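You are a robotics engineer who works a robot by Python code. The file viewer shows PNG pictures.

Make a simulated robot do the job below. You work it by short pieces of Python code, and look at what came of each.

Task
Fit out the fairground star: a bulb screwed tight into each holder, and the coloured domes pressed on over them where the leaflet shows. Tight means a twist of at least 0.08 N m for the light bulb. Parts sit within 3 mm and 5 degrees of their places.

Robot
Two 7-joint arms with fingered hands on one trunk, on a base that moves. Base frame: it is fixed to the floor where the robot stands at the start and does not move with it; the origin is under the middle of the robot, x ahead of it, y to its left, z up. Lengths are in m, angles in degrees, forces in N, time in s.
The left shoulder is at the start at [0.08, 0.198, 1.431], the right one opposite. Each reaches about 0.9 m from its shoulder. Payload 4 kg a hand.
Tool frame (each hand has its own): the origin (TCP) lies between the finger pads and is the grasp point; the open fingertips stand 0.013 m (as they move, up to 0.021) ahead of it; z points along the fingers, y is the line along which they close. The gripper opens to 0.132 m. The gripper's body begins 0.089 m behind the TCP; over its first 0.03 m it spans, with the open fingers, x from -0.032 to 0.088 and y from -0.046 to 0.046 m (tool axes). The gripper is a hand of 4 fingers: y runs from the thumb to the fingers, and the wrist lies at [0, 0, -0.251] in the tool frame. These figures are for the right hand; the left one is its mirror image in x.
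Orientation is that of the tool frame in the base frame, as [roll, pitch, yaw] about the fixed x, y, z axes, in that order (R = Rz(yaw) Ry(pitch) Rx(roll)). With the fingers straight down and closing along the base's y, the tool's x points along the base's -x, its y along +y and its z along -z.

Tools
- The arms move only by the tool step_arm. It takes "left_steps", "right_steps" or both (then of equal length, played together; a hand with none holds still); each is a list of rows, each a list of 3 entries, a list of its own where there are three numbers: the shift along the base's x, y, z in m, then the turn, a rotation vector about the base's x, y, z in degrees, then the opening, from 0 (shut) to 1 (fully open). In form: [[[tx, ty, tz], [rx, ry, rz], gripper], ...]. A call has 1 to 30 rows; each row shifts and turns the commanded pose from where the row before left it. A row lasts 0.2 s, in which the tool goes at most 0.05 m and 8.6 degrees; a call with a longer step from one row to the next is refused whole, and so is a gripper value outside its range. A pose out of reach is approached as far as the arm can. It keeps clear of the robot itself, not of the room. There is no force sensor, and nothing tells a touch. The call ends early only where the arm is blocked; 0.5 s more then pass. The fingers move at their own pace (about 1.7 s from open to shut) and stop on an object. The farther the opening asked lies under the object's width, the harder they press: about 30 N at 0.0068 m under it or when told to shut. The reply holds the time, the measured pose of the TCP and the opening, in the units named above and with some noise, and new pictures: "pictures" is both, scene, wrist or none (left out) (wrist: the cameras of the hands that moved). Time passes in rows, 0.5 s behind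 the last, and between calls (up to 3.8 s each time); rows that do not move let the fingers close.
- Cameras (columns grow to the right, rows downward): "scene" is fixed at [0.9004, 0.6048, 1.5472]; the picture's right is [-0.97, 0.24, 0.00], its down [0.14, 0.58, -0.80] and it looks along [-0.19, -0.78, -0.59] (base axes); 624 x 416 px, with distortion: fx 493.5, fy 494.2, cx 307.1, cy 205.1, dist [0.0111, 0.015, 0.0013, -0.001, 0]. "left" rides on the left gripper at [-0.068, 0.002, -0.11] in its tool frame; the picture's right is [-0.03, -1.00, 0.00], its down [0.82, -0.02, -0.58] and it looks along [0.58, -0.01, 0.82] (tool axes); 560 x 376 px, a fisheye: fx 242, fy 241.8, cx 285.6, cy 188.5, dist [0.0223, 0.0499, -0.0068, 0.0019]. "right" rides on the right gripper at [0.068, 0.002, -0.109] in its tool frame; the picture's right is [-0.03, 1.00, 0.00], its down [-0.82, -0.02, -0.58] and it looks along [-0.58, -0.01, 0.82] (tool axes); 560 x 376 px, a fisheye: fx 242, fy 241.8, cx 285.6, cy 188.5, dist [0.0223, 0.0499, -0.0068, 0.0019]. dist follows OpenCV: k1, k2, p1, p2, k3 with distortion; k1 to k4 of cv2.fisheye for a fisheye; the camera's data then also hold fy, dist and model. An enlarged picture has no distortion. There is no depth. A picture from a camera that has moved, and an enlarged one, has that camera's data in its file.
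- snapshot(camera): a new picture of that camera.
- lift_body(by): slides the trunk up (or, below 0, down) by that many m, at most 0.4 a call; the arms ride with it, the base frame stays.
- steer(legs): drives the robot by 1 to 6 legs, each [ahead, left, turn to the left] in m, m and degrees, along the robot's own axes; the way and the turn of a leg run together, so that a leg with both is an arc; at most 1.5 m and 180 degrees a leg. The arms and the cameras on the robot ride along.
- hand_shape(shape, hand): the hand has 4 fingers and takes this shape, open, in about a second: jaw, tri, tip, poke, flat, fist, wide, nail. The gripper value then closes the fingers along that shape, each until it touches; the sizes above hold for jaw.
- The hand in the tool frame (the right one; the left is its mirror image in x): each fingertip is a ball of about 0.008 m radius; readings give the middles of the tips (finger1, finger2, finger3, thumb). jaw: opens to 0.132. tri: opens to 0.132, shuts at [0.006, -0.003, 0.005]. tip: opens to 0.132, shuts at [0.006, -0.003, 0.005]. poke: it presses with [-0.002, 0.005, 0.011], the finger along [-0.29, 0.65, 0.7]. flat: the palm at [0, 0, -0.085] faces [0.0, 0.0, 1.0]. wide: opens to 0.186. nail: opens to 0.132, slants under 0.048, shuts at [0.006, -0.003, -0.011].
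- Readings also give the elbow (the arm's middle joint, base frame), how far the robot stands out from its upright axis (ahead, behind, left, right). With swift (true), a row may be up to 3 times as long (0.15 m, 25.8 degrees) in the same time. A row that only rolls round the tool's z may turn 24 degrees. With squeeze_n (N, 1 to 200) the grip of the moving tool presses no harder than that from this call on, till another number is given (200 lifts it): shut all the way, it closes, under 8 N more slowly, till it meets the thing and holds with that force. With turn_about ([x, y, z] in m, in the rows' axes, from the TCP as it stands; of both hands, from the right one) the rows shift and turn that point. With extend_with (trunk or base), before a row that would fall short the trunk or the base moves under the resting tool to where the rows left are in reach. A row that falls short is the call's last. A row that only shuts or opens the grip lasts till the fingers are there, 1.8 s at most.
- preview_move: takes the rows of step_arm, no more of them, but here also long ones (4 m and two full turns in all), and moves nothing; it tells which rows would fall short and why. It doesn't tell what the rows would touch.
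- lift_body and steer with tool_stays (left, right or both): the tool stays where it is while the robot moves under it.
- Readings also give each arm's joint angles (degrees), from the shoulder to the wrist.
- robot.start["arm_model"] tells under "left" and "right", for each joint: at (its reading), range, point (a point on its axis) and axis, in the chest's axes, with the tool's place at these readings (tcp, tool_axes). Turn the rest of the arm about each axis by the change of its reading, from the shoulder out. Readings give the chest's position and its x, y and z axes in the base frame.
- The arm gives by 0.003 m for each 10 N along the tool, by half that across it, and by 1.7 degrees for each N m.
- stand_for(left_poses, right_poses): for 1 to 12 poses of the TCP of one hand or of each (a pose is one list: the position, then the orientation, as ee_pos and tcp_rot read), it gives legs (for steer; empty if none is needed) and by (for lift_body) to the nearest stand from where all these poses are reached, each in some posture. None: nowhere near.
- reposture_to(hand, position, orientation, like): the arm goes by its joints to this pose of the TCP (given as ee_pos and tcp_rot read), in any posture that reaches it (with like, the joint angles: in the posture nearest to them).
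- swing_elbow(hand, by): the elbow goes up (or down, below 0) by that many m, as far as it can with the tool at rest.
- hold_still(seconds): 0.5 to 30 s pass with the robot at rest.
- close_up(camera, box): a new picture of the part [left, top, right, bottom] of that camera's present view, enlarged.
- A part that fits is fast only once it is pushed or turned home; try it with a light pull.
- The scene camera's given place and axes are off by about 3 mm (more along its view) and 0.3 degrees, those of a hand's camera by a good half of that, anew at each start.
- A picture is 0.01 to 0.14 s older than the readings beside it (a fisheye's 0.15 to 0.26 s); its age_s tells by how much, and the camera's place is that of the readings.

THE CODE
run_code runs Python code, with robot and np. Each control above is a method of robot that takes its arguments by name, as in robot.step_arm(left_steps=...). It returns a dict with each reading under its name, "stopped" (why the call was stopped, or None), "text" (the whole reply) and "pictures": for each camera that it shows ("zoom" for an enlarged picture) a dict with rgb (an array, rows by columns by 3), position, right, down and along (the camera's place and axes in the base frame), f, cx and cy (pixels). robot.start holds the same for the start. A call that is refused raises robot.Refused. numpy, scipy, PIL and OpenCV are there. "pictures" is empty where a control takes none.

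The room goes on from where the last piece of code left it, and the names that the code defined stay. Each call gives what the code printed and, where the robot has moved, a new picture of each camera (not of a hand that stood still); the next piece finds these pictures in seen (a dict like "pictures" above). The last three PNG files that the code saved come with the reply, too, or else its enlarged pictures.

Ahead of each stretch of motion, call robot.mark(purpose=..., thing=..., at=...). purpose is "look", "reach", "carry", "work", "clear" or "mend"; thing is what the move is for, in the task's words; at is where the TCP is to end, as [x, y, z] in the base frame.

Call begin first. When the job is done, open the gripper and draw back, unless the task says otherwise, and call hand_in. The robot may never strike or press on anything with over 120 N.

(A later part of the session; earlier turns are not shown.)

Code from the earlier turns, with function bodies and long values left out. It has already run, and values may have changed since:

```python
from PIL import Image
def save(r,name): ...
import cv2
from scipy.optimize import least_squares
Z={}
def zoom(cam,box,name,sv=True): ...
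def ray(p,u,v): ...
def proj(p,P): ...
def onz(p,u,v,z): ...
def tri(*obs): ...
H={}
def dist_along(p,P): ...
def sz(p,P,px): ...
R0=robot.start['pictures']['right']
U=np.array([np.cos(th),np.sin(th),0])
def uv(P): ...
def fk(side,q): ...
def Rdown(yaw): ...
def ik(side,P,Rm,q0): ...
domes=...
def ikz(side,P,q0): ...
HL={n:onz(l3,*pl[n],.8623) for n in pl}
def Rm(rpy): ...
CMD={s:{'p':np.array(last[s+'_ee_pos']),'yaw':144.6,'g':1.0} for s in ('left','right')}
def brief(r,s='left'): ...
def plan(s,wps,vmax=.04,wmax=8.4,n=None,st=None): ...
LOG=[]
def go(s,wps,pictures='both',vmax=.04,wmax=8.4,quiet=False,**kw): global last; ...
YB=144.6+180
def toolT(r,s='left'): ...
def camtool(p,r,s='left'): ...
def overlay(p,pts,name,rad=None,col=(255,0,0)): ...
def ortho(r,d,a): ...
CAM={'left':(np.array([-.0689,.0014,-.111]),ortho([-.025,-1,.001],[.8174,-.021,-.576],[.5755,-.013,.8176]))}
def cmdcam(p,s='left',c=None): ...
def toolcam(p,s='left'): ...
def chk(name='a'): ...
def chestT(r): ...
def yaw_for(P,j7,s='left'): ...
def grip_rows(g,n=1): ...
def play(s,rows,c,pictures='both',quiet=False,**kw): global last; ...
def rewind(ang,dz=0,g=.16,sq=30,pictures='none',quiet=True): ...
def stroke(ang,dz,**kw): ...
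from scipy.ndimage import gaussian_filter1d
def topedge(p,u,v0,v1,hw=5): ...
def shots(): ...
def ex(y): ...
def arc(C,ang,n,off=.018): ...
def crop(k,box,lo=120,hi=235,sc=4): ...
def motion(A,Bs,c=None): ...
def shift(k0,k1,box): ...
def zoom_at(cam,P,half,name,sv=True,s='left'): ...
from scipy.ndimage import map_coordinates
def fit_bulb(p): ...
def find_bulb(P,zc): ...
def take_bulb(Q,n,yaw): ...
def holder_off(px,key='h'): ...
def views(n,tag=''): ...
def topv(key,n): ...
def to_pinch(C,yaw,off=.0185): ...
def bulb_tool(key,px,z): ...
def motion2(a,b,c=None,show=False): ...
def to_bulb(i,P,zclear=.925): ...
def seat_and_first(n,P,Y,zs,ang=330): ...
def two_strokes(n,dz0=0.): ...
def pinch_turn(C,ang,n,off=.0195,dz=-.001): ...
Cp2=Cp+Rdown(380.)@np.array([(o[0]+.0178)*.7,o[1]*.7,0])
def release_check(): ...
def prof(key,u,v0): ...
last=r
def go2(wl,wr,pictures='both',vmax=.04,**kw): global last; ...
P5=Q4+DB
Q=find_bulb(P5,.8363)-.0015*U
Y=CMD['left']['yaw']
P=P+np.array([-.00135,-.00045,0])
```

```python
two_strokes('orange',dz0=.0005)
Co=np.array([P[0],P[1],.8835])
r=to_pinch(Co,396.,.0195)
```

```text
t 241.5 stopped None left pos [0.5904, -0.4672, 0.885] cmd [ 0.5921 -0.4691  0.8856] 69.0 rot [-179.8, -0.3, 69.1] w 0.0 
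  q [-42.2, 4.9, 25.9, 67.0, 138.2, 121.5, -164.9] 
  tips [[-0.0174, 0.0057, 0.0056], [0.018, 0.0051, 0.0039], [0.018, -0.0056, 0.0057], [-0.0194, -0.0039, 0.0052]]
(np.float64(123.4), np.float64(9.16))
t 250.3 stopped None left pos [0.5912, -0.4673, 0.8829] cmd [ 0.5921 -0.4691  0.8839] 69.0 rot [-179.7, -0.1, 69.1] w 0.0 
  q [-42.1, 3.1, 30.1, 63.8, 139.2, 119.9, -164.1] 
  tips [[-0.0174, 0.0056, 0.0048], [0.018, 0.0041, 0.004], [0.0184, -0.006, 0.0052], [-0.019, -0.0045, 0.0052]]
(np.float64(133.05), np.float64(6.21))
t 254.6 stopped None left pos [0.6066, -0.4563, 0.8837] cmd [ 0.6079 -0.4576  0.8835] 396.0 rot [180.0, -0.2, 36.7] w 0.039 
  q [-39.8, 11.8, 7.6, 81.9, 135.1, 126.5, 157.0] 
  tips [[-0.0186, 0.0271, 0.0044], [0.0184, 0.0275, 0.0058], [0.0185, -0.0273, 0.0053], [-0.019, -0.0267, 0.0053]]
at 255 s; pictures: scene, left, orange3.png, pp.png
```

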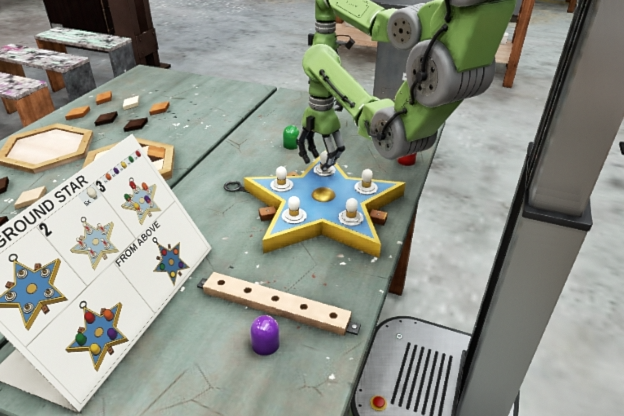

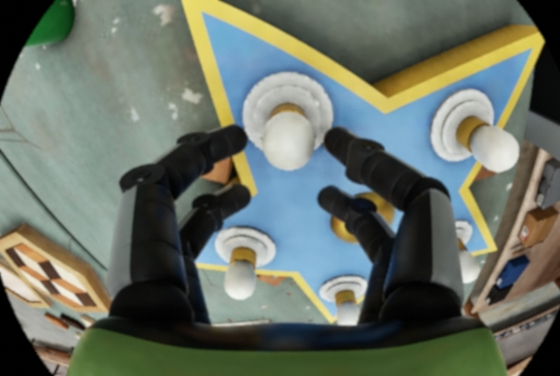

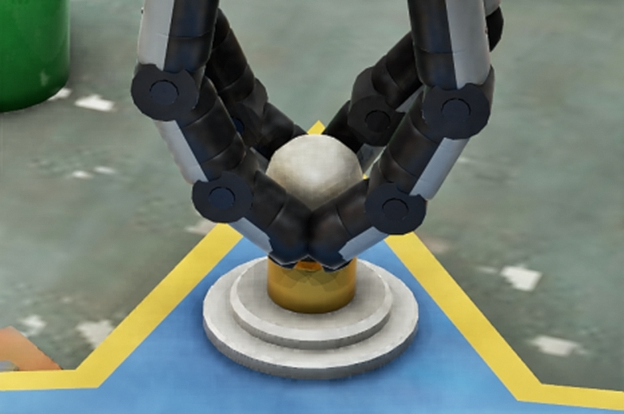

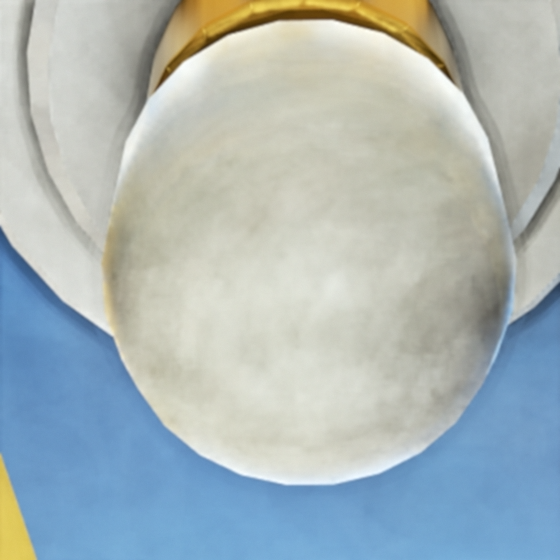

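```python
def topedge(p,u,v0,v1,hw=5,ch=0):
    a=p['rgb'][v0:v1,int(u)-hw:int(u)+hw+1,ch].astype(float).mean(1)
    g=np.gradient(gaussian_filter1d(a,1.0));i=int(np.argmax(g[2:-2]))+2
    w=g[i-2:i+3].clip(0);return v0+(w*np.arange(i-2,i+3)).sum()/w.sum()
def prof(key,u,v0,ch=0): return np.round([topedge(Z[key],u+du,v0-6,v0+12,2,ch) for du in (-12,-6,0,6,12)],2)
o=bulb_tool('pp',(310,252),.0055);print(o)
Co2=Co+Rdown(396.)@np.array([(o[0]+.0178)*.7,o[1]*.6,0])
go('left',[(Co2+.019*ex(396.),396.,.22)],pictures='none',quiet=True)
c=dict(CMD['left']);c['g']=0.
play('left',grip_rows(0,2),c,squeeze_n=25,pictures='none',quiet=True)
w=arc(Co2,150,18,.019);w=[(p+[0,0,-.001*(i+1)/18],y,g) for i,(p,y,g) in enumerate(w)]
r=go('left',w)
zoom_at('scene',H['orange']+[0,0,.012],21,'orange4');zoom('left',[250,110,320,180],'pq')
for k,v in (('orange0',108),('orange1',116),('orange2',124),('orange3',133),('orange4',136)): print(k,prof(k,314,v,2))
p=Z['orange4'];print(proj(p,[H['orange']+[0,0,.028]])[0]-proj(p,[H['orange']+[0,0,.029]])[0])
```

```text
[-0.01765384 -0.00145442  0.0055    ]
t 260.7 stopped None left pos [0.5789, -0.4934, 0.8824] cmd [ 0.5839 -0.4857  0.8825] 246.0 rot [179.9, -0.8, -113.7] w 0.0128 
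  q [-43.7, 11.9, 16.5, 70.1, 139.3, 120.5, 14.4] 
  tips [[-0.0183, 0.0128, 0.0044], [0.0186, 0.004, 0.0035], [0.0177, -0.0063, 0.0036], [-0.018, -0.0135, 0.003]]
orange0 [109.86 108.82 108.35 108.67 109.32]
orange1 [118.37 116.91 116.58 116.86 118.35]
orange2 [127.01 125.05 124.55 125.35 126.96]
orange3 [134.96 134.24 133.26 134.14 134.84]
orange4 [136.97 136.11 136.06 135.92 137.07]
[-0.08062699  3.27524074]
at 261 s; pictures: scene, left, orange4.png, pq.png
```

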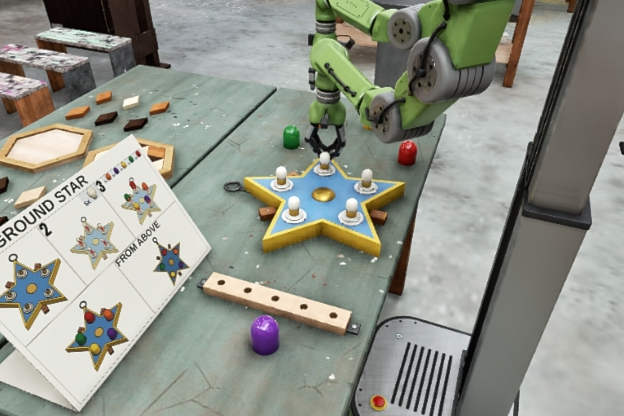

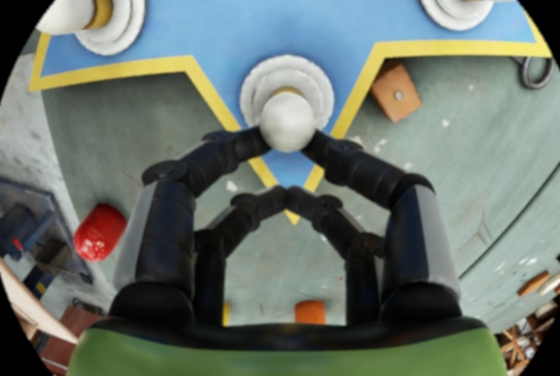

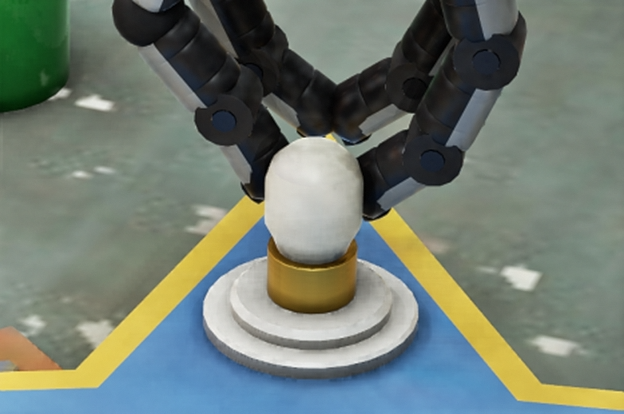

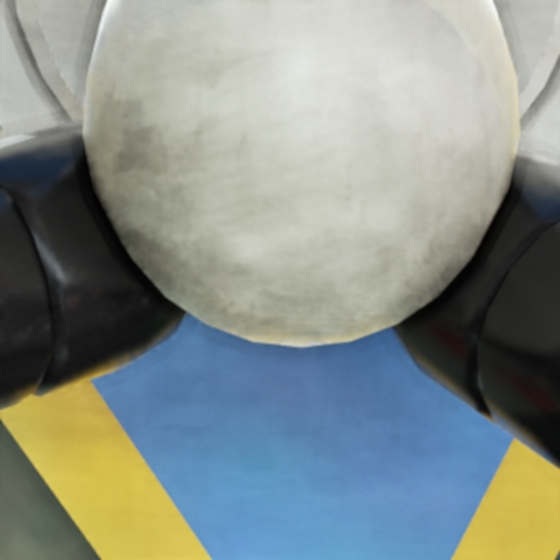

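```python
robot.mark(purpose='clear',thing='bulb',at=[*CMD['left']['p'][:2],.93])
c=dict(CMD['left']);c['g']=.29
r=play('left',grip_rows(.29,2),c)
zoom_at('scene',H['orange']+[0,0,.012],21,'orange5');zoom('left',[250,100,320,170],'pq')
print(prof('orange5',314,136,2))
def total(n,k0,k1,u,v0,v1,ch):
    p=Z[k1];k=(proj(p,[H[n]+[0,0,.031]])[0]-proj(p,[H[n]+[0,0,.032]])[0])[1]
    d=prof(k1,u,v1,ch)-prof(k0,u,v0,ch);print(n,(d/k).round(2))
total('orange','orange0','orange5',314,108,136,2)
total('red','red0','red7',308,103,131,2)
total('red4','red0','red4',308,103,131,2) if 0 else None
total('red','red0','red4',308,103,131,2)
total('purple','purple0','purple4',321,110,138,2)
total('yellow','y0','y5',314,98,127,2)
total('green','s13','s24',301,89,118,2)
total('green','s13','s20',301,89,118,2)
```

```text
t 262.4 stopped None left pos [0.5829, -0.4842, 0.8824] cmd [ 0.5839 -0.4857  0.8825] 246.0 rot [179.7, -0.1, -113.5] w 0.0386 
  q [-43.5, 11.7, 16.6, 69.9, 138.4, 121.4, 13.8] 
  tips [[-0.0174, 0.0278, 0.0048], [0.0181, 0.0274, 0.0042], [0.0183, -0.0273, 0.0048], [-0.0174, -0.0266, 0.0054]]
[137.21 136.27 136.03 136.2  137.2 ]
orange [8.33 8.36 8.43 8.38 8.49]
red [8.46 8.52 8.49 8.43 8.37]
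red [8.36 8.39 8.31 8.37 8.32]
purple [8.24 8.33 8.42 8.52 8.61]
yellow [8.34 8.45 8.41 8.46 8.57]
green [8.46 8.5  8.34 8.45 8.16]
green [8.33 8.34 8.27 8.26 8.05]
at 262 s; pictures: scene, left, orange5.png, pq.png
```

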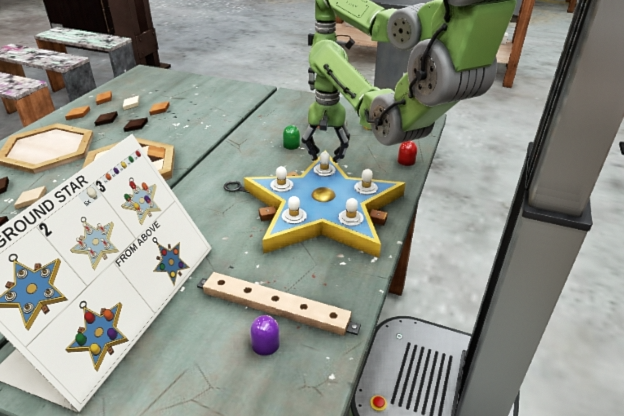

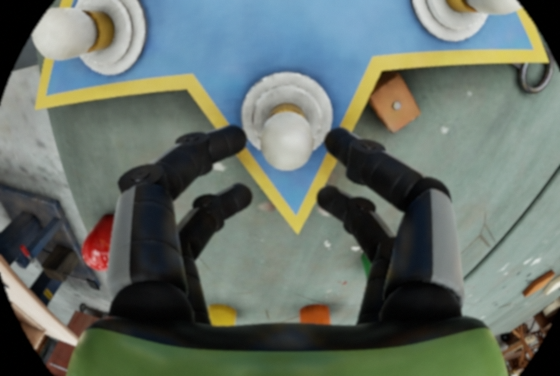

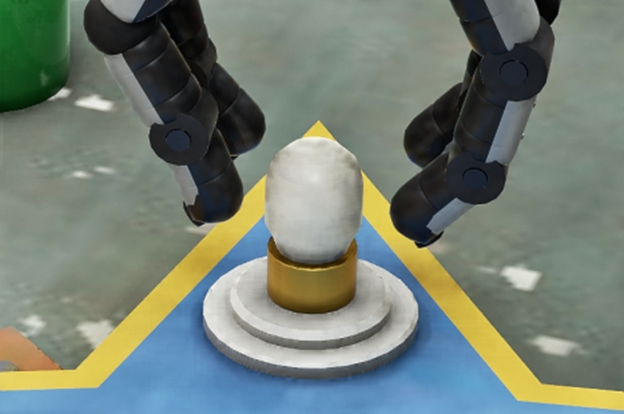

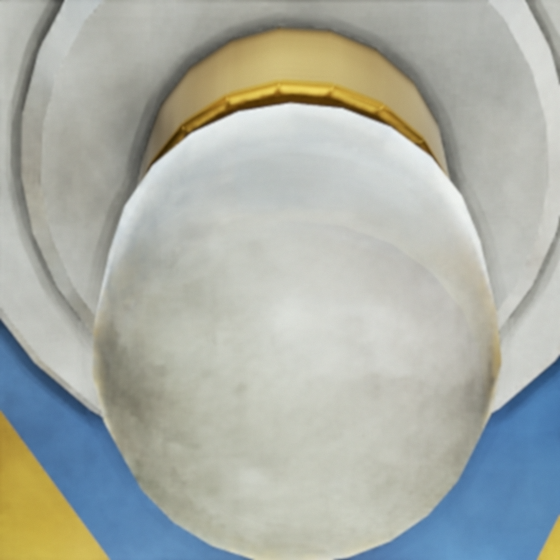

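```python
Cp3=np.array([Cp2[0],Cp2[1]+.0007,.8835]);c=CMD['left'];T=Cp3+.0187*ex(280)
robot.mark(purpose='reach',thing='bulb',at=list(T))
r=go('left',[([*c['p'][:2],.922],c['yaw'],.29,2),([*T[:2],.922],280,.29,5),([*T[:2],.89],280,.29,2),(T,280,.29,2)])
zoom('left',[250,110,320,180],'pp');zoom_at('scene',H['purple']+[0,0,.012],21,'purple5');print(prof('purple5',321,138,2),prof('purple4',321,138,2))
```

```text
t 265.0 stopped None left pos [0.5126, -0.3815, 0.8824] cmd [ 0.5146 -0.382   0.8835] 280 rot [-179.9, 0.1, -79.8] w 0.0383 
  q [-51.7, -8.9, 18.3, 93.2, 133.9, 128.5, 51.3] 
  tips [[-0.0174, 0.0278, 0.0048], [0.0181, 0.0274, 0.0042], [0.0183, -0.0273, 0.0048], [-0.0174, -0.0266, 0.0054]]
[138.83 138.21 138.11 137.89 138.83] [138.95 138.19 138.2  138.73 139.87]
at 265 s; pictures: scene, left, pp.png, purple5.png
```

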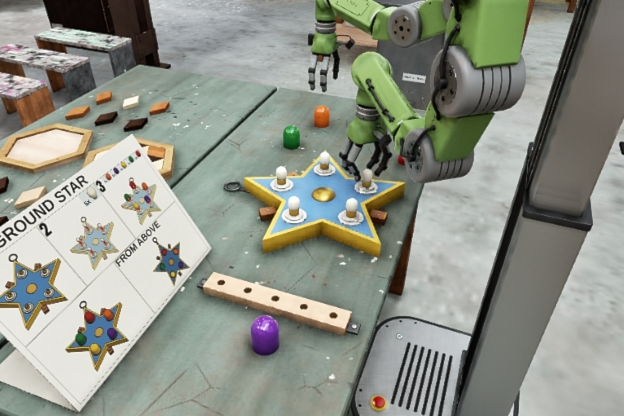

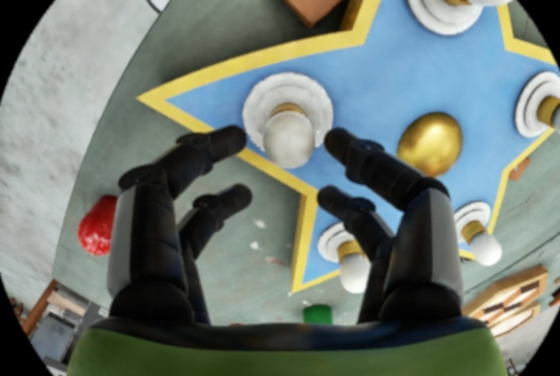

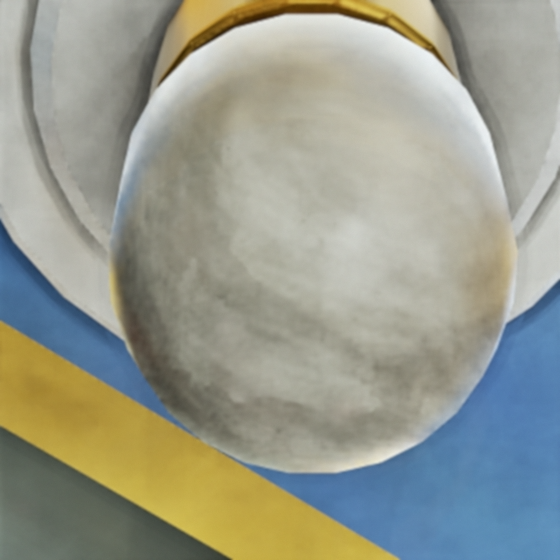

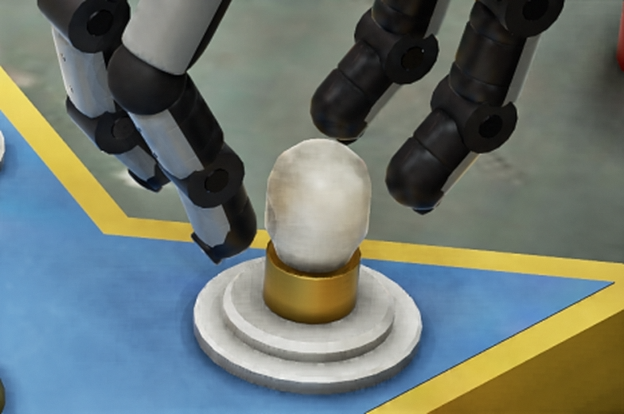

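```python
Cp4=Cp3+Rdown(280.)@np.array([0,-.0012,0])
robot.mark(purpose='work',thing='bulb',at=list(Cp4+.0183*ex(256)))
go('left',[(Cp4+.0183*ex(280.),280.,.22)],pictures='none',quiet=True)
c=dict(CMD['left']);c['g']=0.
play('left',grip_rows(0,2),c,squeeze_n=20,pictures='none',quiet=True)
r=go('left',arc(Cp4,24,3,.0183),pictures='none')
zoom_at('scene',H['purple']+[0,0,.012],21,'purple6');print(prof('purple6',321,138,2),prof('purple4',321,138,2))
zoom('left',[250,110,320,180],'pq')
```

```text
t 267.7 stopped None left pos [0.507, -0.3801, 0.883] cmd [ 0.5081 -0.3811  0.8835] 256.0 rot [179.9, -0.1, -103.7] w 0.0141 
  q [-52.8, -10.4, 20.4, 92.3, 134.5, 127.8, 29.0] 
  tips [[-0.0181, 0.018, 0.0041], [0.0184, 0.006, 0.0049], [0.0176, -0.0027, 0.0048], [-0.0189, -0.0167, 0.0048]]
[138.93 138.14 138.16 138.71 139.85] [138.95 138.19 138.2  138.73 139.87]
at 268 s; pictures: scene, left, purple6.png, pq.png
```

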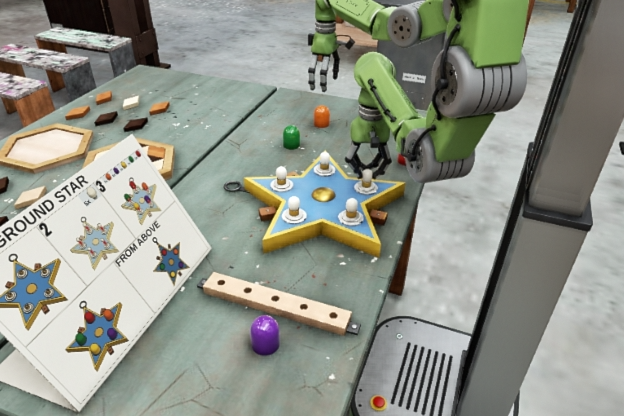

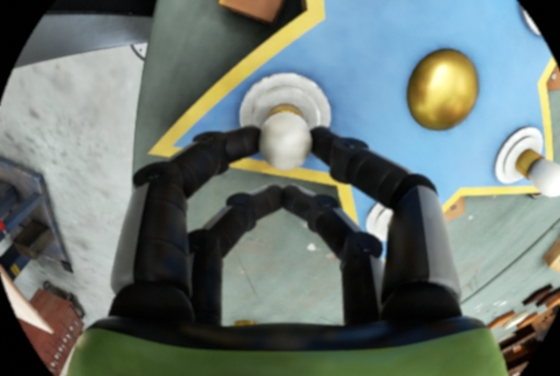

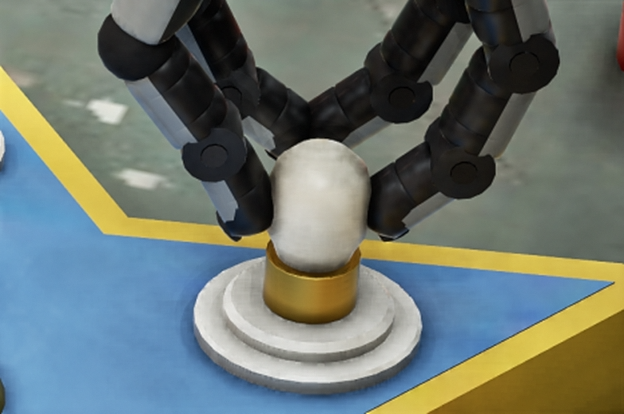

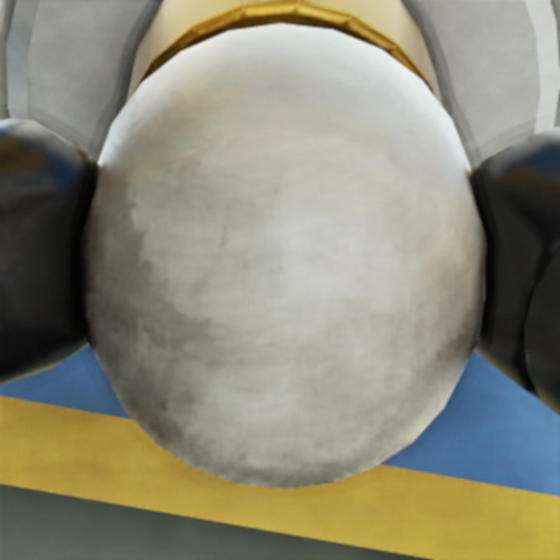

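```python
def shift2(a,b,box):
    a=cv2.cvtColor(a['rgb'],cv2.COLOR_RGB2GRAY).astype(np.float32);b=cv2.cvtColor(b['rgb'],cv2.COLOR_RGB2GRAY).astype(np.float32)
    t=a[box[1]:box[3],box[0]:box[2]];m=30;s=b[max(box[1]-m,0):box[3]+m,box[0]-m:box[2]+m]
    res=cv2.matchTemplate(s,t,cv2.TM_CCOEFF_NORMED);_,mx,_,(x,y)=cv2.minMaxLoc(res)
    dy=.5*(res[y-1,x]-res[y+1,x])/(res[y-1,x]-2*res[y,x]+res[y+1,x]) if 0<y<res.shape[0]-1 else 0
    return x-m,round(y+dy-(box[1]-max(box[1]-m,0)),2),round(mx,2)
a0=zoom('scene',[335,108,410,158],'t0')
c=CMD['left'];r=go('left',[(c['p']-[0,0,.005],c['yaw'],0,2)],pictures='none')
a1=zoom('scene',[335,108,410,158],'t1');zoom_at('scene',H['purple']+[0,0,.012],21,'purple7')
print('tip knuckles',shift2(Z['purple6'],Z['purple7'],(185,125,250,185)),shift2(Z['purple6'],Z['purple7'],(435,140,500,200)))
```

```text
t 268.5 stopped None left pos [0.5065, -0.3822, 0.8831] cmd [ 0.5081 -0.3811  0.8785] 256.0 rot [-180.0, 0.0, -103.4] w 0.0141 
  q [-52.7, -10.0, 20.1, 91.9, 134.7, 127.4, 29.4] 
  tips [[-0.0181, 0.018, 0.0041], [0.0184, 0.006, 0.0049], [0.0178, -0.0041, 0.0049], [-0.0189, -0.0167, 0.0048]]
tip knuckles (0, np.float32(2.1), 0.98) (0, np.float32(2.42), 0.99)
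at 269 s; pictures: scene, t0.png, t1.png, purple7.png
```

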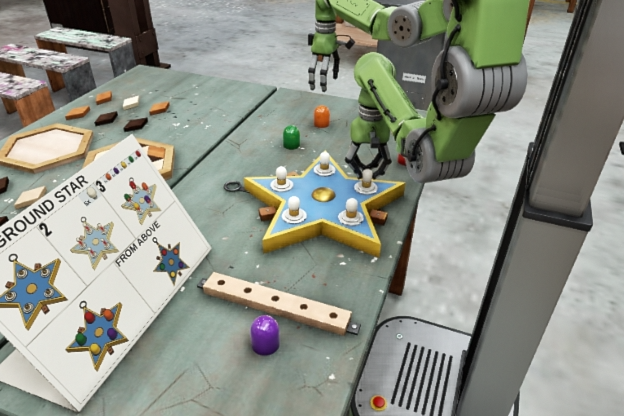

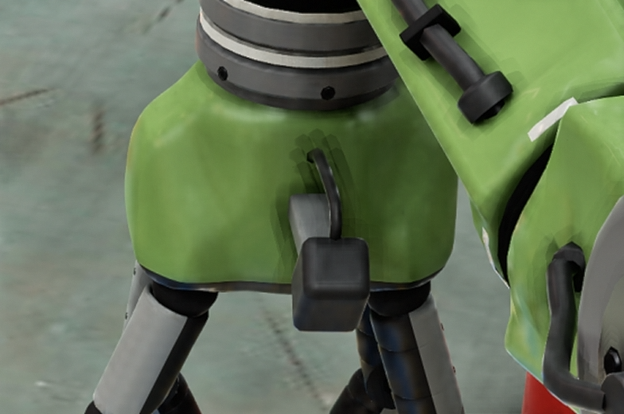

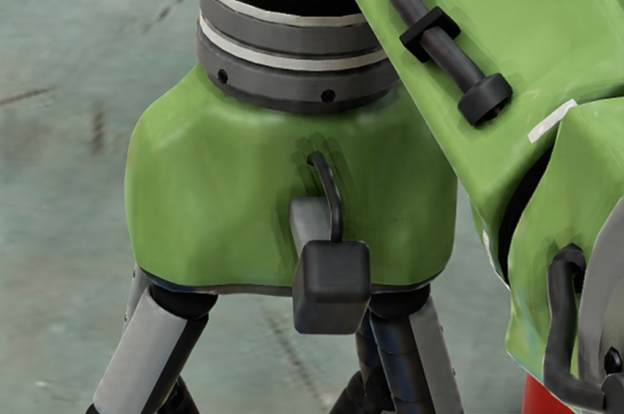

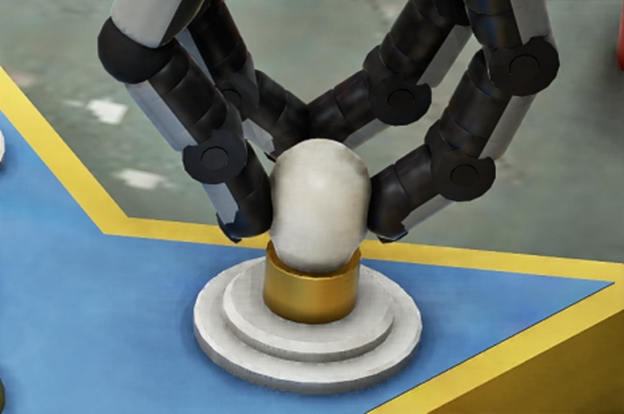

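```python
c=dict(CMD['left']);Dp=domes['purple']+[.001,-.001,0]
robot.mark(purpose='clear',thing='bulb',at=[*c['p'][:2],.93])
go('left',[(c['p']+[0,0,.005],c['yaw'],.2),(c['p']+[0,0,.006],c['yaw'],.32),([*c['p'][:2],.93],c['yaw'],.35,2)],pictures='none',quiet=True)
robot.mark(purpose='reach',thing='purple dome',at=[Dp[0],Dp[1],.93])
r=go('left',[([*(c['p']+.93*(Dp-c['p']))[:2],.945],YB-3,.62),([Dp[0],Dp[1],.94],YB,.65,2)])
zoom('right',[246,72,326,152],'d1');zoom('scene',[300,100,345,132],'d2');zoom('scene',[235,305,300,360],'d3')
```

```text
t 273.9 stopped None left pos [0.8336, 0.0229, 0.9392] cmd [0.8358 0.0223 0.94  ] 324.6 rot [-180.0, -0.2, -35.2] w 0.0837 
  q [46.2, -16.0, 35.1, 91.0, 124.9, 141.9, -11.2] 
  tips [[-0.0181, 0.0512, 0.0055], [0.0178, 0.0508, 0.0055], [0.0185, -0.0503, 0.0045], [-0.0185, -0.0508, 0.005]]
at 274 s; pictures: scene, left, d1.png, d2.png, d3.png
```

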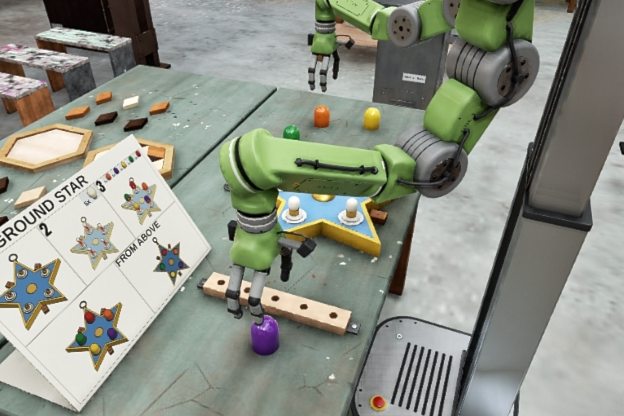

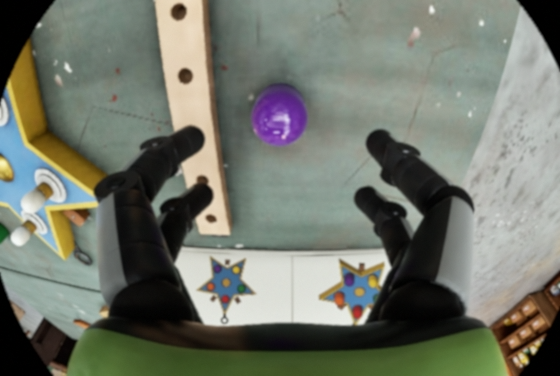

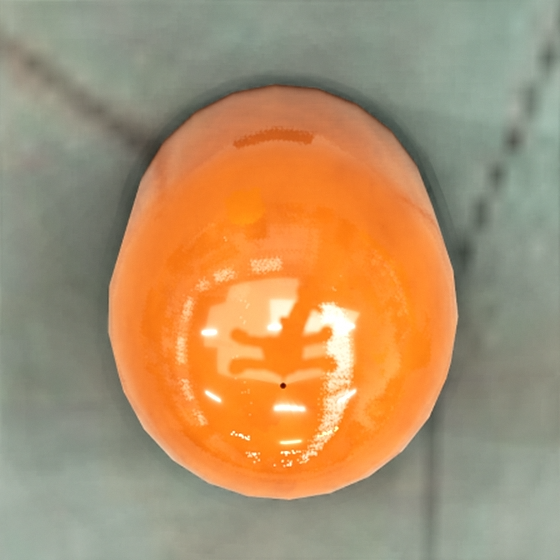

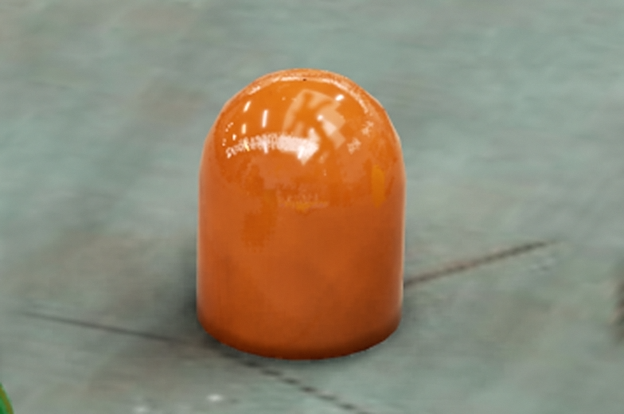

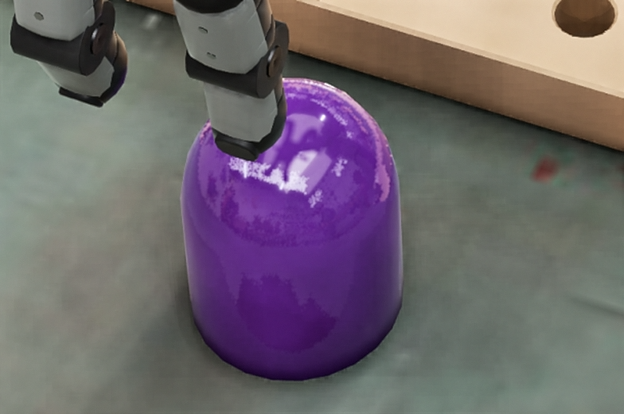

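```python
d1,d2=Z['d1'],Z['d2']
ap,e=tri((d1,283,385.5),(d2,305.5,79));print('apex',ap,e)
print('dia',sz(d2,ap,206))
for z in (.794,.797,.80):
    c_=proj(d2,[[ap[0]+.026*np.cos(t),ap[1]+.026*np.sin(t),z] for t in np.linspace(0,6.28,60)]);c1=proj(d1,[[ap[0]+.026*np.cos(t),ap[1]+.026*np.sin(t),z] for t in np.linspace(0,6.28,60)])
    print(z,c_[:,1].max().round(1),'(358)',c1[:,1].min().round(1),'(86)')
obs=[camtool(R0,robot.start,'right')]+[camtool(rr['pictures']['right'],rr,'right') for rr in LOG if 'right' in rr['pictures']]+[camtool(d1,last,'right')]
print(np.round([o[0] for o in obs],4))
m=np.mean(np.array(obs),0);print(m.round(4))
obsL=np.array([camtool(rr['pictures']['left'],rr,'left') for rr in LOG if 'left' in rr['pictures']]);print(obsL.mean(0).round(4),obsL.std(0).round(4))
CAM['right']=(m[0],ortho(*m[1:]))
p=zoom('right',[160,100,410,240],'d4',False)
overlay(toolcam(p,'right'),[np.array(x) for x in last['right_fingertips']],'a.png',.008)
print(onz(toolcam(d1,'right'),283,385.5,last['right_ee_pos'][2]-ap[2]));brief(last,'right')
```

```text
apex [ 0.50477927 -0.80115316  0.86468011] [np.float64(0.001530071116819999), np.float64(0.001530071116819871)]
dia 0.05091841102280175
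0.794 381.6 (358) 62.0 (86)
0.797 370.9 (358) 65.5 (86)
0.8 360.1 (358) 69.0 (86)
[[ 0.0693 -0.0003 -0.1085]
 [ 0.0677  0.0004 -0.1103]
 [ 0.0691  0.0011 -0.109 ]]
[[ 6.870e-02  4.000e-04 -1.093e-01]
 [-2.510e-02  9.997e-01  1.000e-03]
 [-8.168e-01 -1.990e-02 -5.766e-01]
 [-5.764e-01 -1.540e-02  8.170e-01]]
[[-6.850e-02  1.600e-03 -1.099e-01]
 [-2.460e-02 -9.997e-01  1.000e-04]
 [ 8.162e-01 -2.010e-02 -5.775e-01]
 [ 5.773e-01 -1.410e-02  8.164e-01]] [[0.0009 0.0009 0.0008]
 [0.0016 0.     0.0011]
 [0.0008 0.0014 0.001 ]
 [0.001  0.0014 0.0007]]
[-0.00352194 -0.00085767  0.08651989]
t 273.9 stopped None right pos [0.5038, -0.8004, 0.9512] cmd [ 0.5056 -0.8014  0.95  ] 144.6 rot [180.0, 0.0, 144.5] w 0.0871 
  q [26.3, 13.8, 36.2, 49.8, 136.7, 124.1, 20.4] 
  tips [[0.0179, 0.05, 0.0059], [-0.0178, 0.0501, 0.0063], [-0.0179, -0.0495, 0.0062], [0.0181, -0.0503, 0.0048]]
at 274 s; pictures: a.png
```

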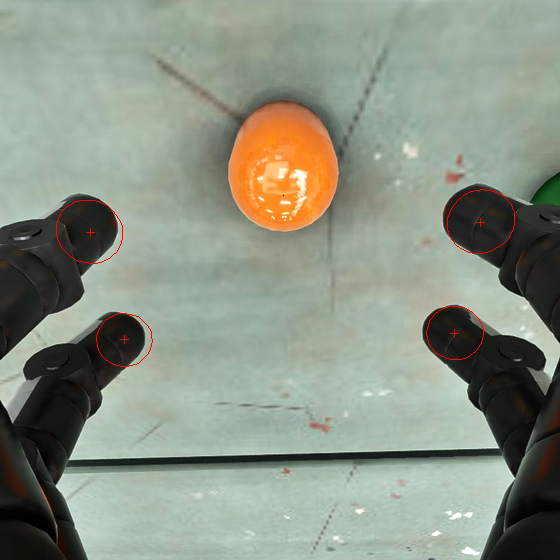

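```python
CAM['right']=(np.array([.068,.0016,-.1095]),CAM['right'][1])
CAM['left']=(np.array([-.0689,.0014,-.111]),CAM['left'][1])
T_=np.linspace(0,2*np.pi,120)
def circ(c,r,z): return np.c_[c[0]+r*np.cos(T_),c[1]+r*np.sin(T_),np.full_like(T_,z)]
def f(x):
    a=proj(d2,[[x[0],x[1],.797+x[2]]])[0];c_=proj(d2,circ(x,x[3],.797))
    return [a[0]-305.5,a[1]-79,c_[:,1].max()-358,np.ptp(c_[:,0])-205]
x=least_squares(f,[.5,-.8,.065,.026],x_scale=.001).x;print('scene fit',x.round(4))
tc=toolcam(d1,'right')
def f(x):
    a=proj(tc,[[x[0],x[1],x[2]-HD]])[0];c_=proj(tc,circ(x,RD,x[2]))
    return [a[0]-283,a[1]-385.5,c_[:,1].min()-86]
HD,RD=x[2],x[3]
y=least_squares(f,[0,0,.154],x_scale=.001).x;print('hand fit',y.round(4),'table z',last['right_ee_pos'][2]-y[2])
print(onz(tc,283,385.5,last['right_ee_pos'][2]-.797-HD))
c_=proj(tc,circ(y,RD,y[2]-HD+RD));print(np.ptp(c_[:,0]),458-109)
```

```text
scene fit [ 0.5015 -0.8075  0.0636  0.0261]
hand fit [-0.0056  0.0003  0.1538] table z 0.7974414782576965
[-0.00578422  0.00032378  0.09056769]
347.77549546170115 349
at 274 s; pictures: none, as the robot has not moved
```

```python
HM={'green':np.array([.7124,-.2914,.8623]),'yellow':np.array([.5853,-.2543,.8623]),'purple':np.array([.5113,-.3627,.8623]),'red':np.array([.7153,-.4235,.8623]),'orange':np.array([.5908,-.467,.8623])}
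def offs(s,k=3): return np.array(last[s+'_ee_pos'])-CMD[s]['p']
def grab_dome(s,n,o):
    c=CMD[s];d=Rdown(c['yaw'])@np.array([o[0],o[1],0]);Q=c['p']+[d[0],d[1],0];zc=.827-np.clip(offs(s)[2],-.003,.003)*.7
    robot.mark(purpose='reach',thing=n+' dome',at=[Q[0],Q[1],.827])
    go(s,[([Q[0],Q[1],.87],c['yaw'],.55,2),([Q[0],Q[1],zc],c['yaw'],.45,3)],pictures='none',quiet=True)
    c=dict(CMD[s]);c['g']=0.
    return play(s,grip_rows(0,2),c,pictures='none',squeeze_n=25)
def carry_dome(s,n,yaw,zh=.937):
    c=CMD[s];Q=c['p'].copy();P=HM[n]-offs(s)*.6
    robot.mark(purpose='carry',thing=n+' dome',at=[P[0],P[1],.873])
    return go(s,[(Q+[0,0,.03],c['yaw'],0,2),([*(Q+.15*(P-Q))[:2],.93],c['yaw']+.15*(yaw-c['yaw']),0),([*(Q+.96*(P-Q))[:2],zh+.005],yaw,0),([P[0],P[1],zh],yaw,0,2)])
r=grab_dome('right','orange',y)
r=carry_dome('right','orange',144.6)
zoom('right',[215,60,355,200],'e1');zoom_at('scene',H['orange']+[0,0,.045],40,'e2')
```

```text
t 277.5 stopped None right pos [0.5088, -0.8027, 0.8267] cmd [ 0.5104 -0.8044  0.8262] 144.6 rot [180.0, 0.0, 144.5] w 0.0349 
  q [25.9, 27.0, 13.1, 38.5, 151.8, 93.9, 35.9] 
  tips [[0.0182, 0.0258, 0.0048], [-0.0186, 0.023, 0.0055], [-0.0186, -0.023, 0.0056], [0.0192, -0.0246, 0.0043]]
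t 281.7 stopped None right pos [0.5918, -0.4672, 0.9379] cmd [ 0.5917 -0.468   0.937 ] 144.6 rot [180.0, 0.0, 144.5] w 0.0341 
  q [-17.2, -20.6, 43.0, 85.3, 127.8, 137.6, 55.0] 
  tips [[0.0182, 0.0258, 0.0048], [-0.0186, 0.023, 0.0055], [-0.0186, -0.023, 0.0056], [0.0192, -0.0246, 0.0043]]
at 282 s; pictures: scene, right, e1.png, e2.png
```

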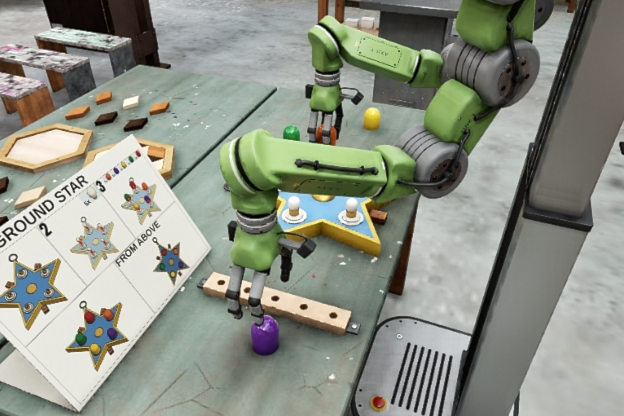

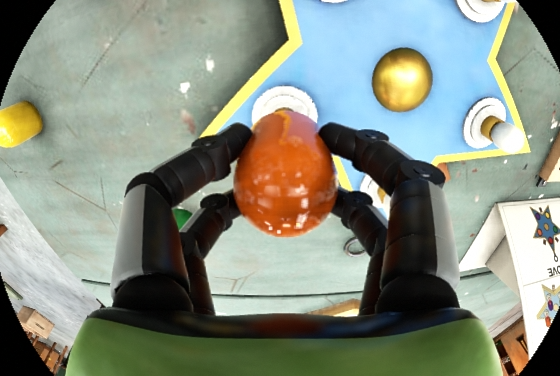

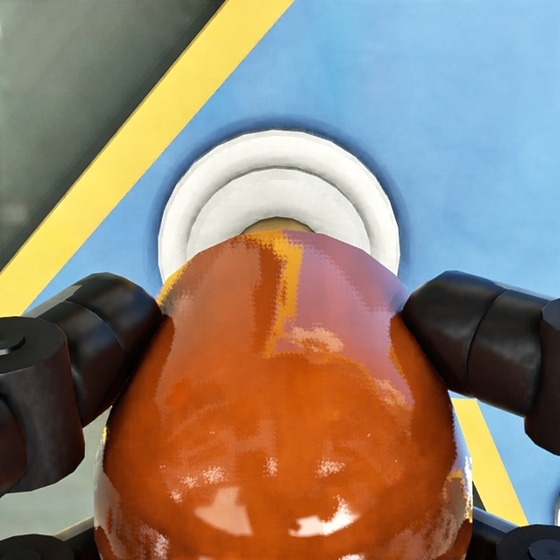

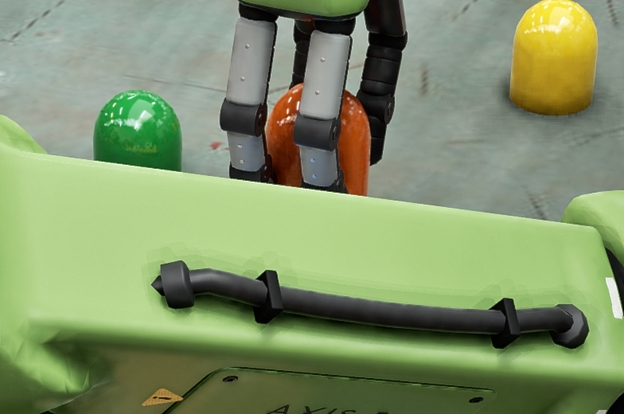

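```python
zoom('right',[215,100,355,240],'e3');zoom('right',[245,75,325,135],'e4');zoom('right',[262,195,310,243],'e5')
```

```text
at 282 s; pictures: e3.png, e4.png, e5.png
```

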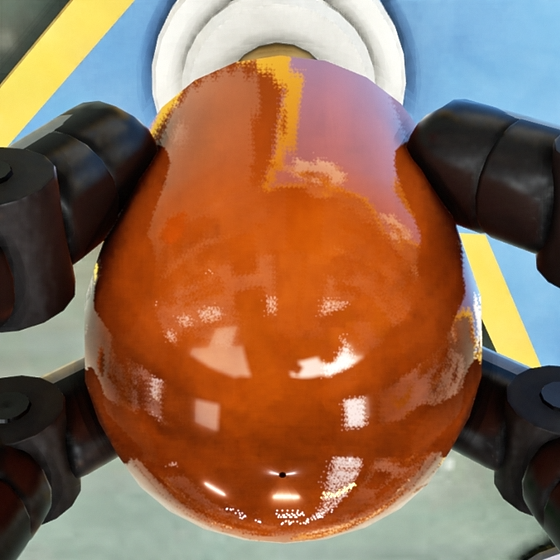

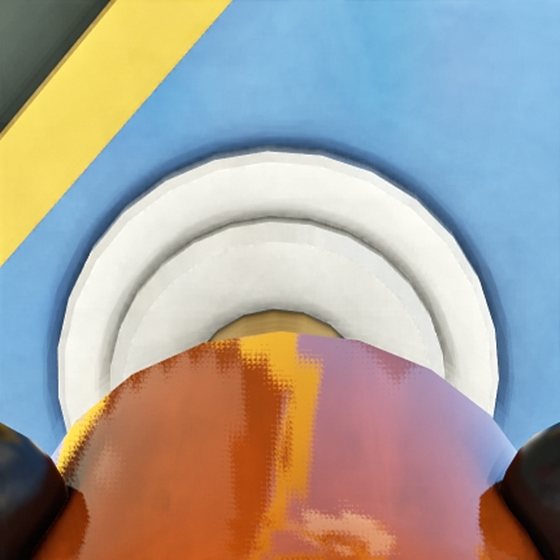

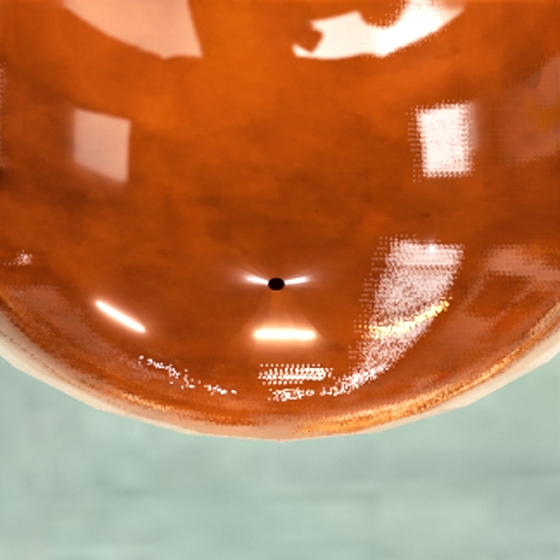

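```python
def arcfit(p,s,c0,r,z,sign,span=70,win=14,gray=None,col=(255,0,0),im=None):
    """fit the camera-side arc of a circle (tool frame); sign: +1 if the picture gets brighter inward"""
    tc=toolcam(p,s);a=gray if gray is not None else p['rgb'][:,:,0].astype(float);a=cv2.GaussianBlur(a,(0,0),1.2)
    t0=0 if s=='right' else np.pi;ts=t0+np.radians(np.linspace(-span,span,61));c=np.array(c0,float)
    for w in (win*2,win,6):
        pts=[]
        for t in ts:
            e=np.array([np.cos(t),np.sin(t),0]);A=proj(tc,[[c[0],c[1],z]+r*e])[0];Bq=proj(tc,[[c[0],c[1],z]+(r-.001)*e])[0];nn=(Bq-A)/np.linalg.norm(Bq-A)
            ss=np.arange(-w,w+.1,.5);xy=A[:,None]+np.outer(nn,ss);g=np.gradient(map_coordinates(a,xy[::-1],order=1,mode='nearest'))
            g=g*sign if sign else abs(g);pts.append(xy[:,np.argmax(g)])
        W=np.array([onz(tc,*q,z)[:2] for q in pts])
        s_=least_squares(lambda x:(np.linalg.norm(W-x,axis=1)-r)*1e3,c,loss='cauchy',f_scale=.2,x_scale=.001);c=s_.x
    if im is not None:
        cv2.polylines(im,[proj(tc,circ(c,r,z)).round().astype(np.int32)],True,col,1)
        for q in pts: cv2.circle(im,tuple(int(round(v)) for v in q),1,(0,0,0),-1)
    return c,np.median(abs(s_.fun))
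def dome_vs_holder(s,zrim,c0=(0,0),box=[245,75,325,135],key='e4'):
    p=zoom(s,box,key,False);im=p['rgb'].copy();t,R=toolT(last,s)
    hc,e1=arcfit(p,s,c0,.0289,t[2]-.8398,1,span=65,im=im)
    dc,e2=arcfit(p,s,(0,0),.0260,zrim,0,span=45,gray=p['rgb'].astype(float)[:,:,1]*.5+p['rgb'].astype(float)[:,:,2]*.5,col=(0,255,0),im=im)
    Image.fromarray(im).save(key+'.png')
    d=R@np.array([*hc,t[2]-.8398])-R@np.array([*dc,zrim])
    print('holder',(hc*1e3).round(2),round(e1,2),'rim',(dc*1e3).round(2),round(e2,2),'move mm',(d*1e3).round(2));return d
d=dome_vs_holder('right',.0297)
print('apex',onz(toolcam(Z['e5'],'right'),276.5,284,.0297-HD)*1e3)
```

```text
holder [-1.48 -1.31] 0.11 rim [-0.04 -0.14] 0.07 move mm [  0.49  -1.78 -68.4 ]
apex [ -1.55891551  -0.21462313 -33.93231255]
at 282 s; pictures: e4.png
```

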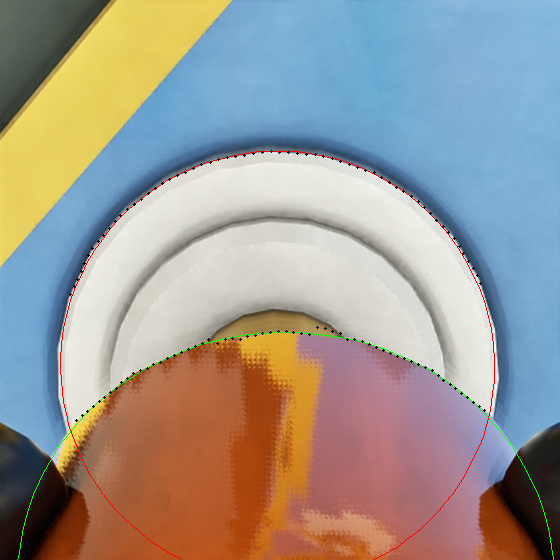

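```python
P=CMD['right']['p']+[d[0],d[1],0];Y=CMD['right']['yaw']
r=go('right',[([P[0],P[1],.925],Y,0),([P[0],P[1],.885],Y,0,3),([P[0],P[1],.880],Y,0,2)])
d=dome_vs_holder('right',.029,box=[235,80,335,160])
```

```text
t 283.4 stopped None right pos [0.5915, -0.4681, 0.8796] cmd [ 0.5922 -0.4698  0.88  ] 144.6 rot [180.0, 0.0, 144.5] w 0.034 
  q [-16.8, -16.2, 32.5, 83.1, 137.1, 123.5, 63.9] 
  tips [[0.0182, 0.0258, 0.0048], [-0.0186, 0.023, 0.0055], [-0.0186, -0.023, 0.0056], [0.0192, -0.0246, 0.0043]]
holder [0.65 1.5 ] 0.11 rim [ 0.75 -1.18] 0.3 move mm [  1.65   2.12 -10.8 ]
at 283 s; pictures: scene, right, e4.png
```

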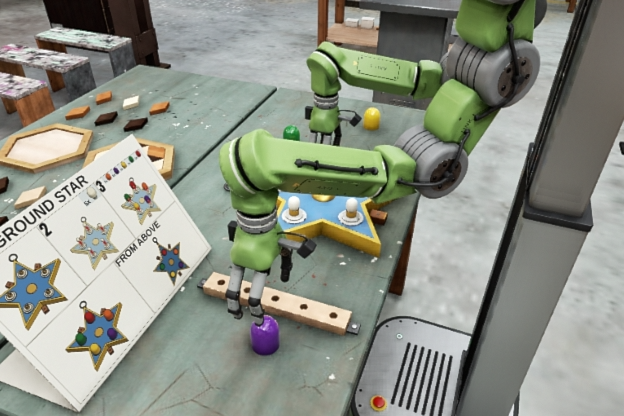

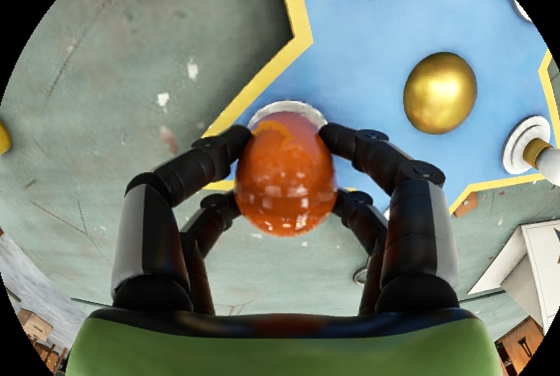

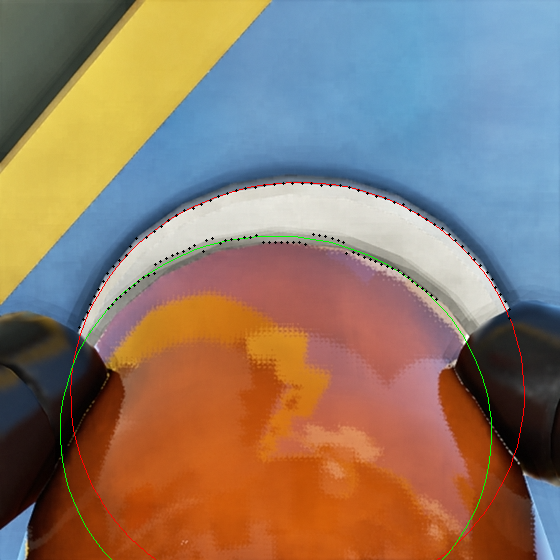

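```python
d=Rdown(Y)@np.array([.0005,.0016,0]);P=CMD['right']['p']+d
robot.mark(purpose='work',thing='orange dome',at=[P[0],P[1],.872])
r=go('right',[([P[0],P[1],.879],Y,0),([P[0],P[1],.866],Y,0,5)])
zoom('right',[215,85,355,245],'e6');zoom('right',[262,195,310,243],'e7')
```

```text
t 285.1 stopped None right pos [0.5912, -0.4672, 0.8692] cmd [ 0.5928 -0.4682  0.866 ] 144.6 rot [180.0, 0.2, 144.5] w 0.034 
  q [-17.1, -15.4, 30.8, 82.4, 138.6, 120.8, 65.7] 
  tips [[0.0188, 0.024, 0.0048], [-0.0186, 0.023, 0.0055], [-0.0186, -0.023, 0.0056], [0.0182, -0.0241, 0.0041]]
at 285 s; pictures: scene, right, e6.png, e7.png
```

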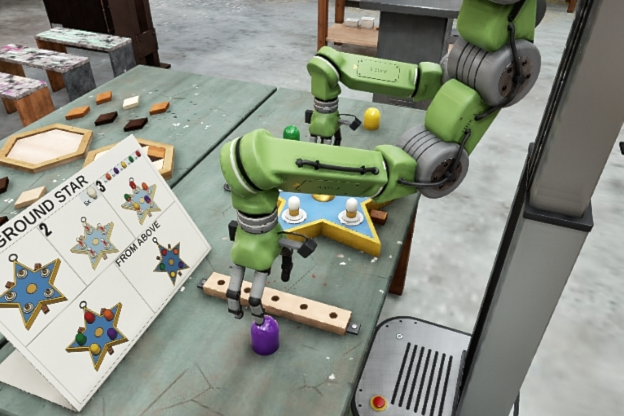

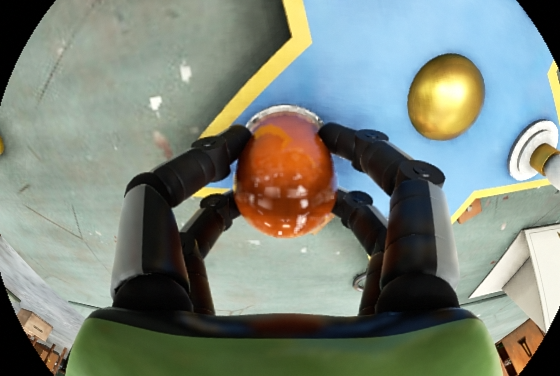

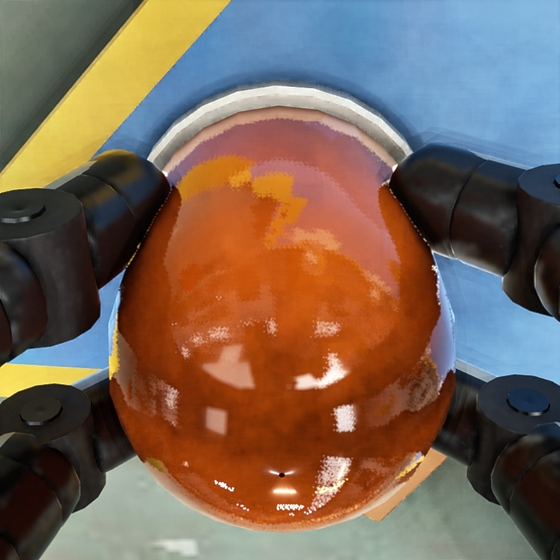

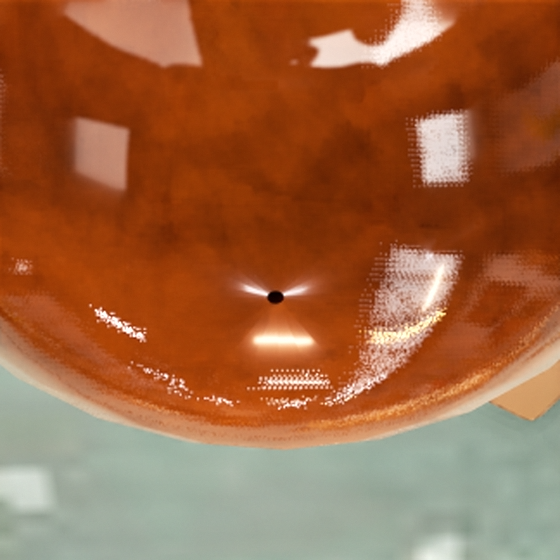

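```python
def gap(s,key):
    """rim against the disc, along the picture's middle columns (tool x of both edges)"""
    p=zoom(s,[265,92,305,132],key);return p
gap('right','g0')
r=go('right',[([P[0],P[1],.861],Y,0,2)])
gap('right','g1');zoom('right',[262,195,310,243],'e8')
```

```text
t 285.9 stopped None right pos [0.5913, -0.4672, 0.8687] cmd [ 0.5928 -0.4682  0.861 ] 144.6 rot [180.0, 0.3, 144.5] w 0.0343 
  q [-17.0, -15.2, 30.5, 82.3, 138.9, 120.3, 65.9] 
  tips [[0.0174, 0.0245, 0.0034], [-0.0176, 0.0226, 0.0043], [-0.0179, -0.0228, 0.0038], [0.0182, -0.0241, 0.0041]]
at 286 s; pictures: scene, g0.png, g1.png, e8.png
```

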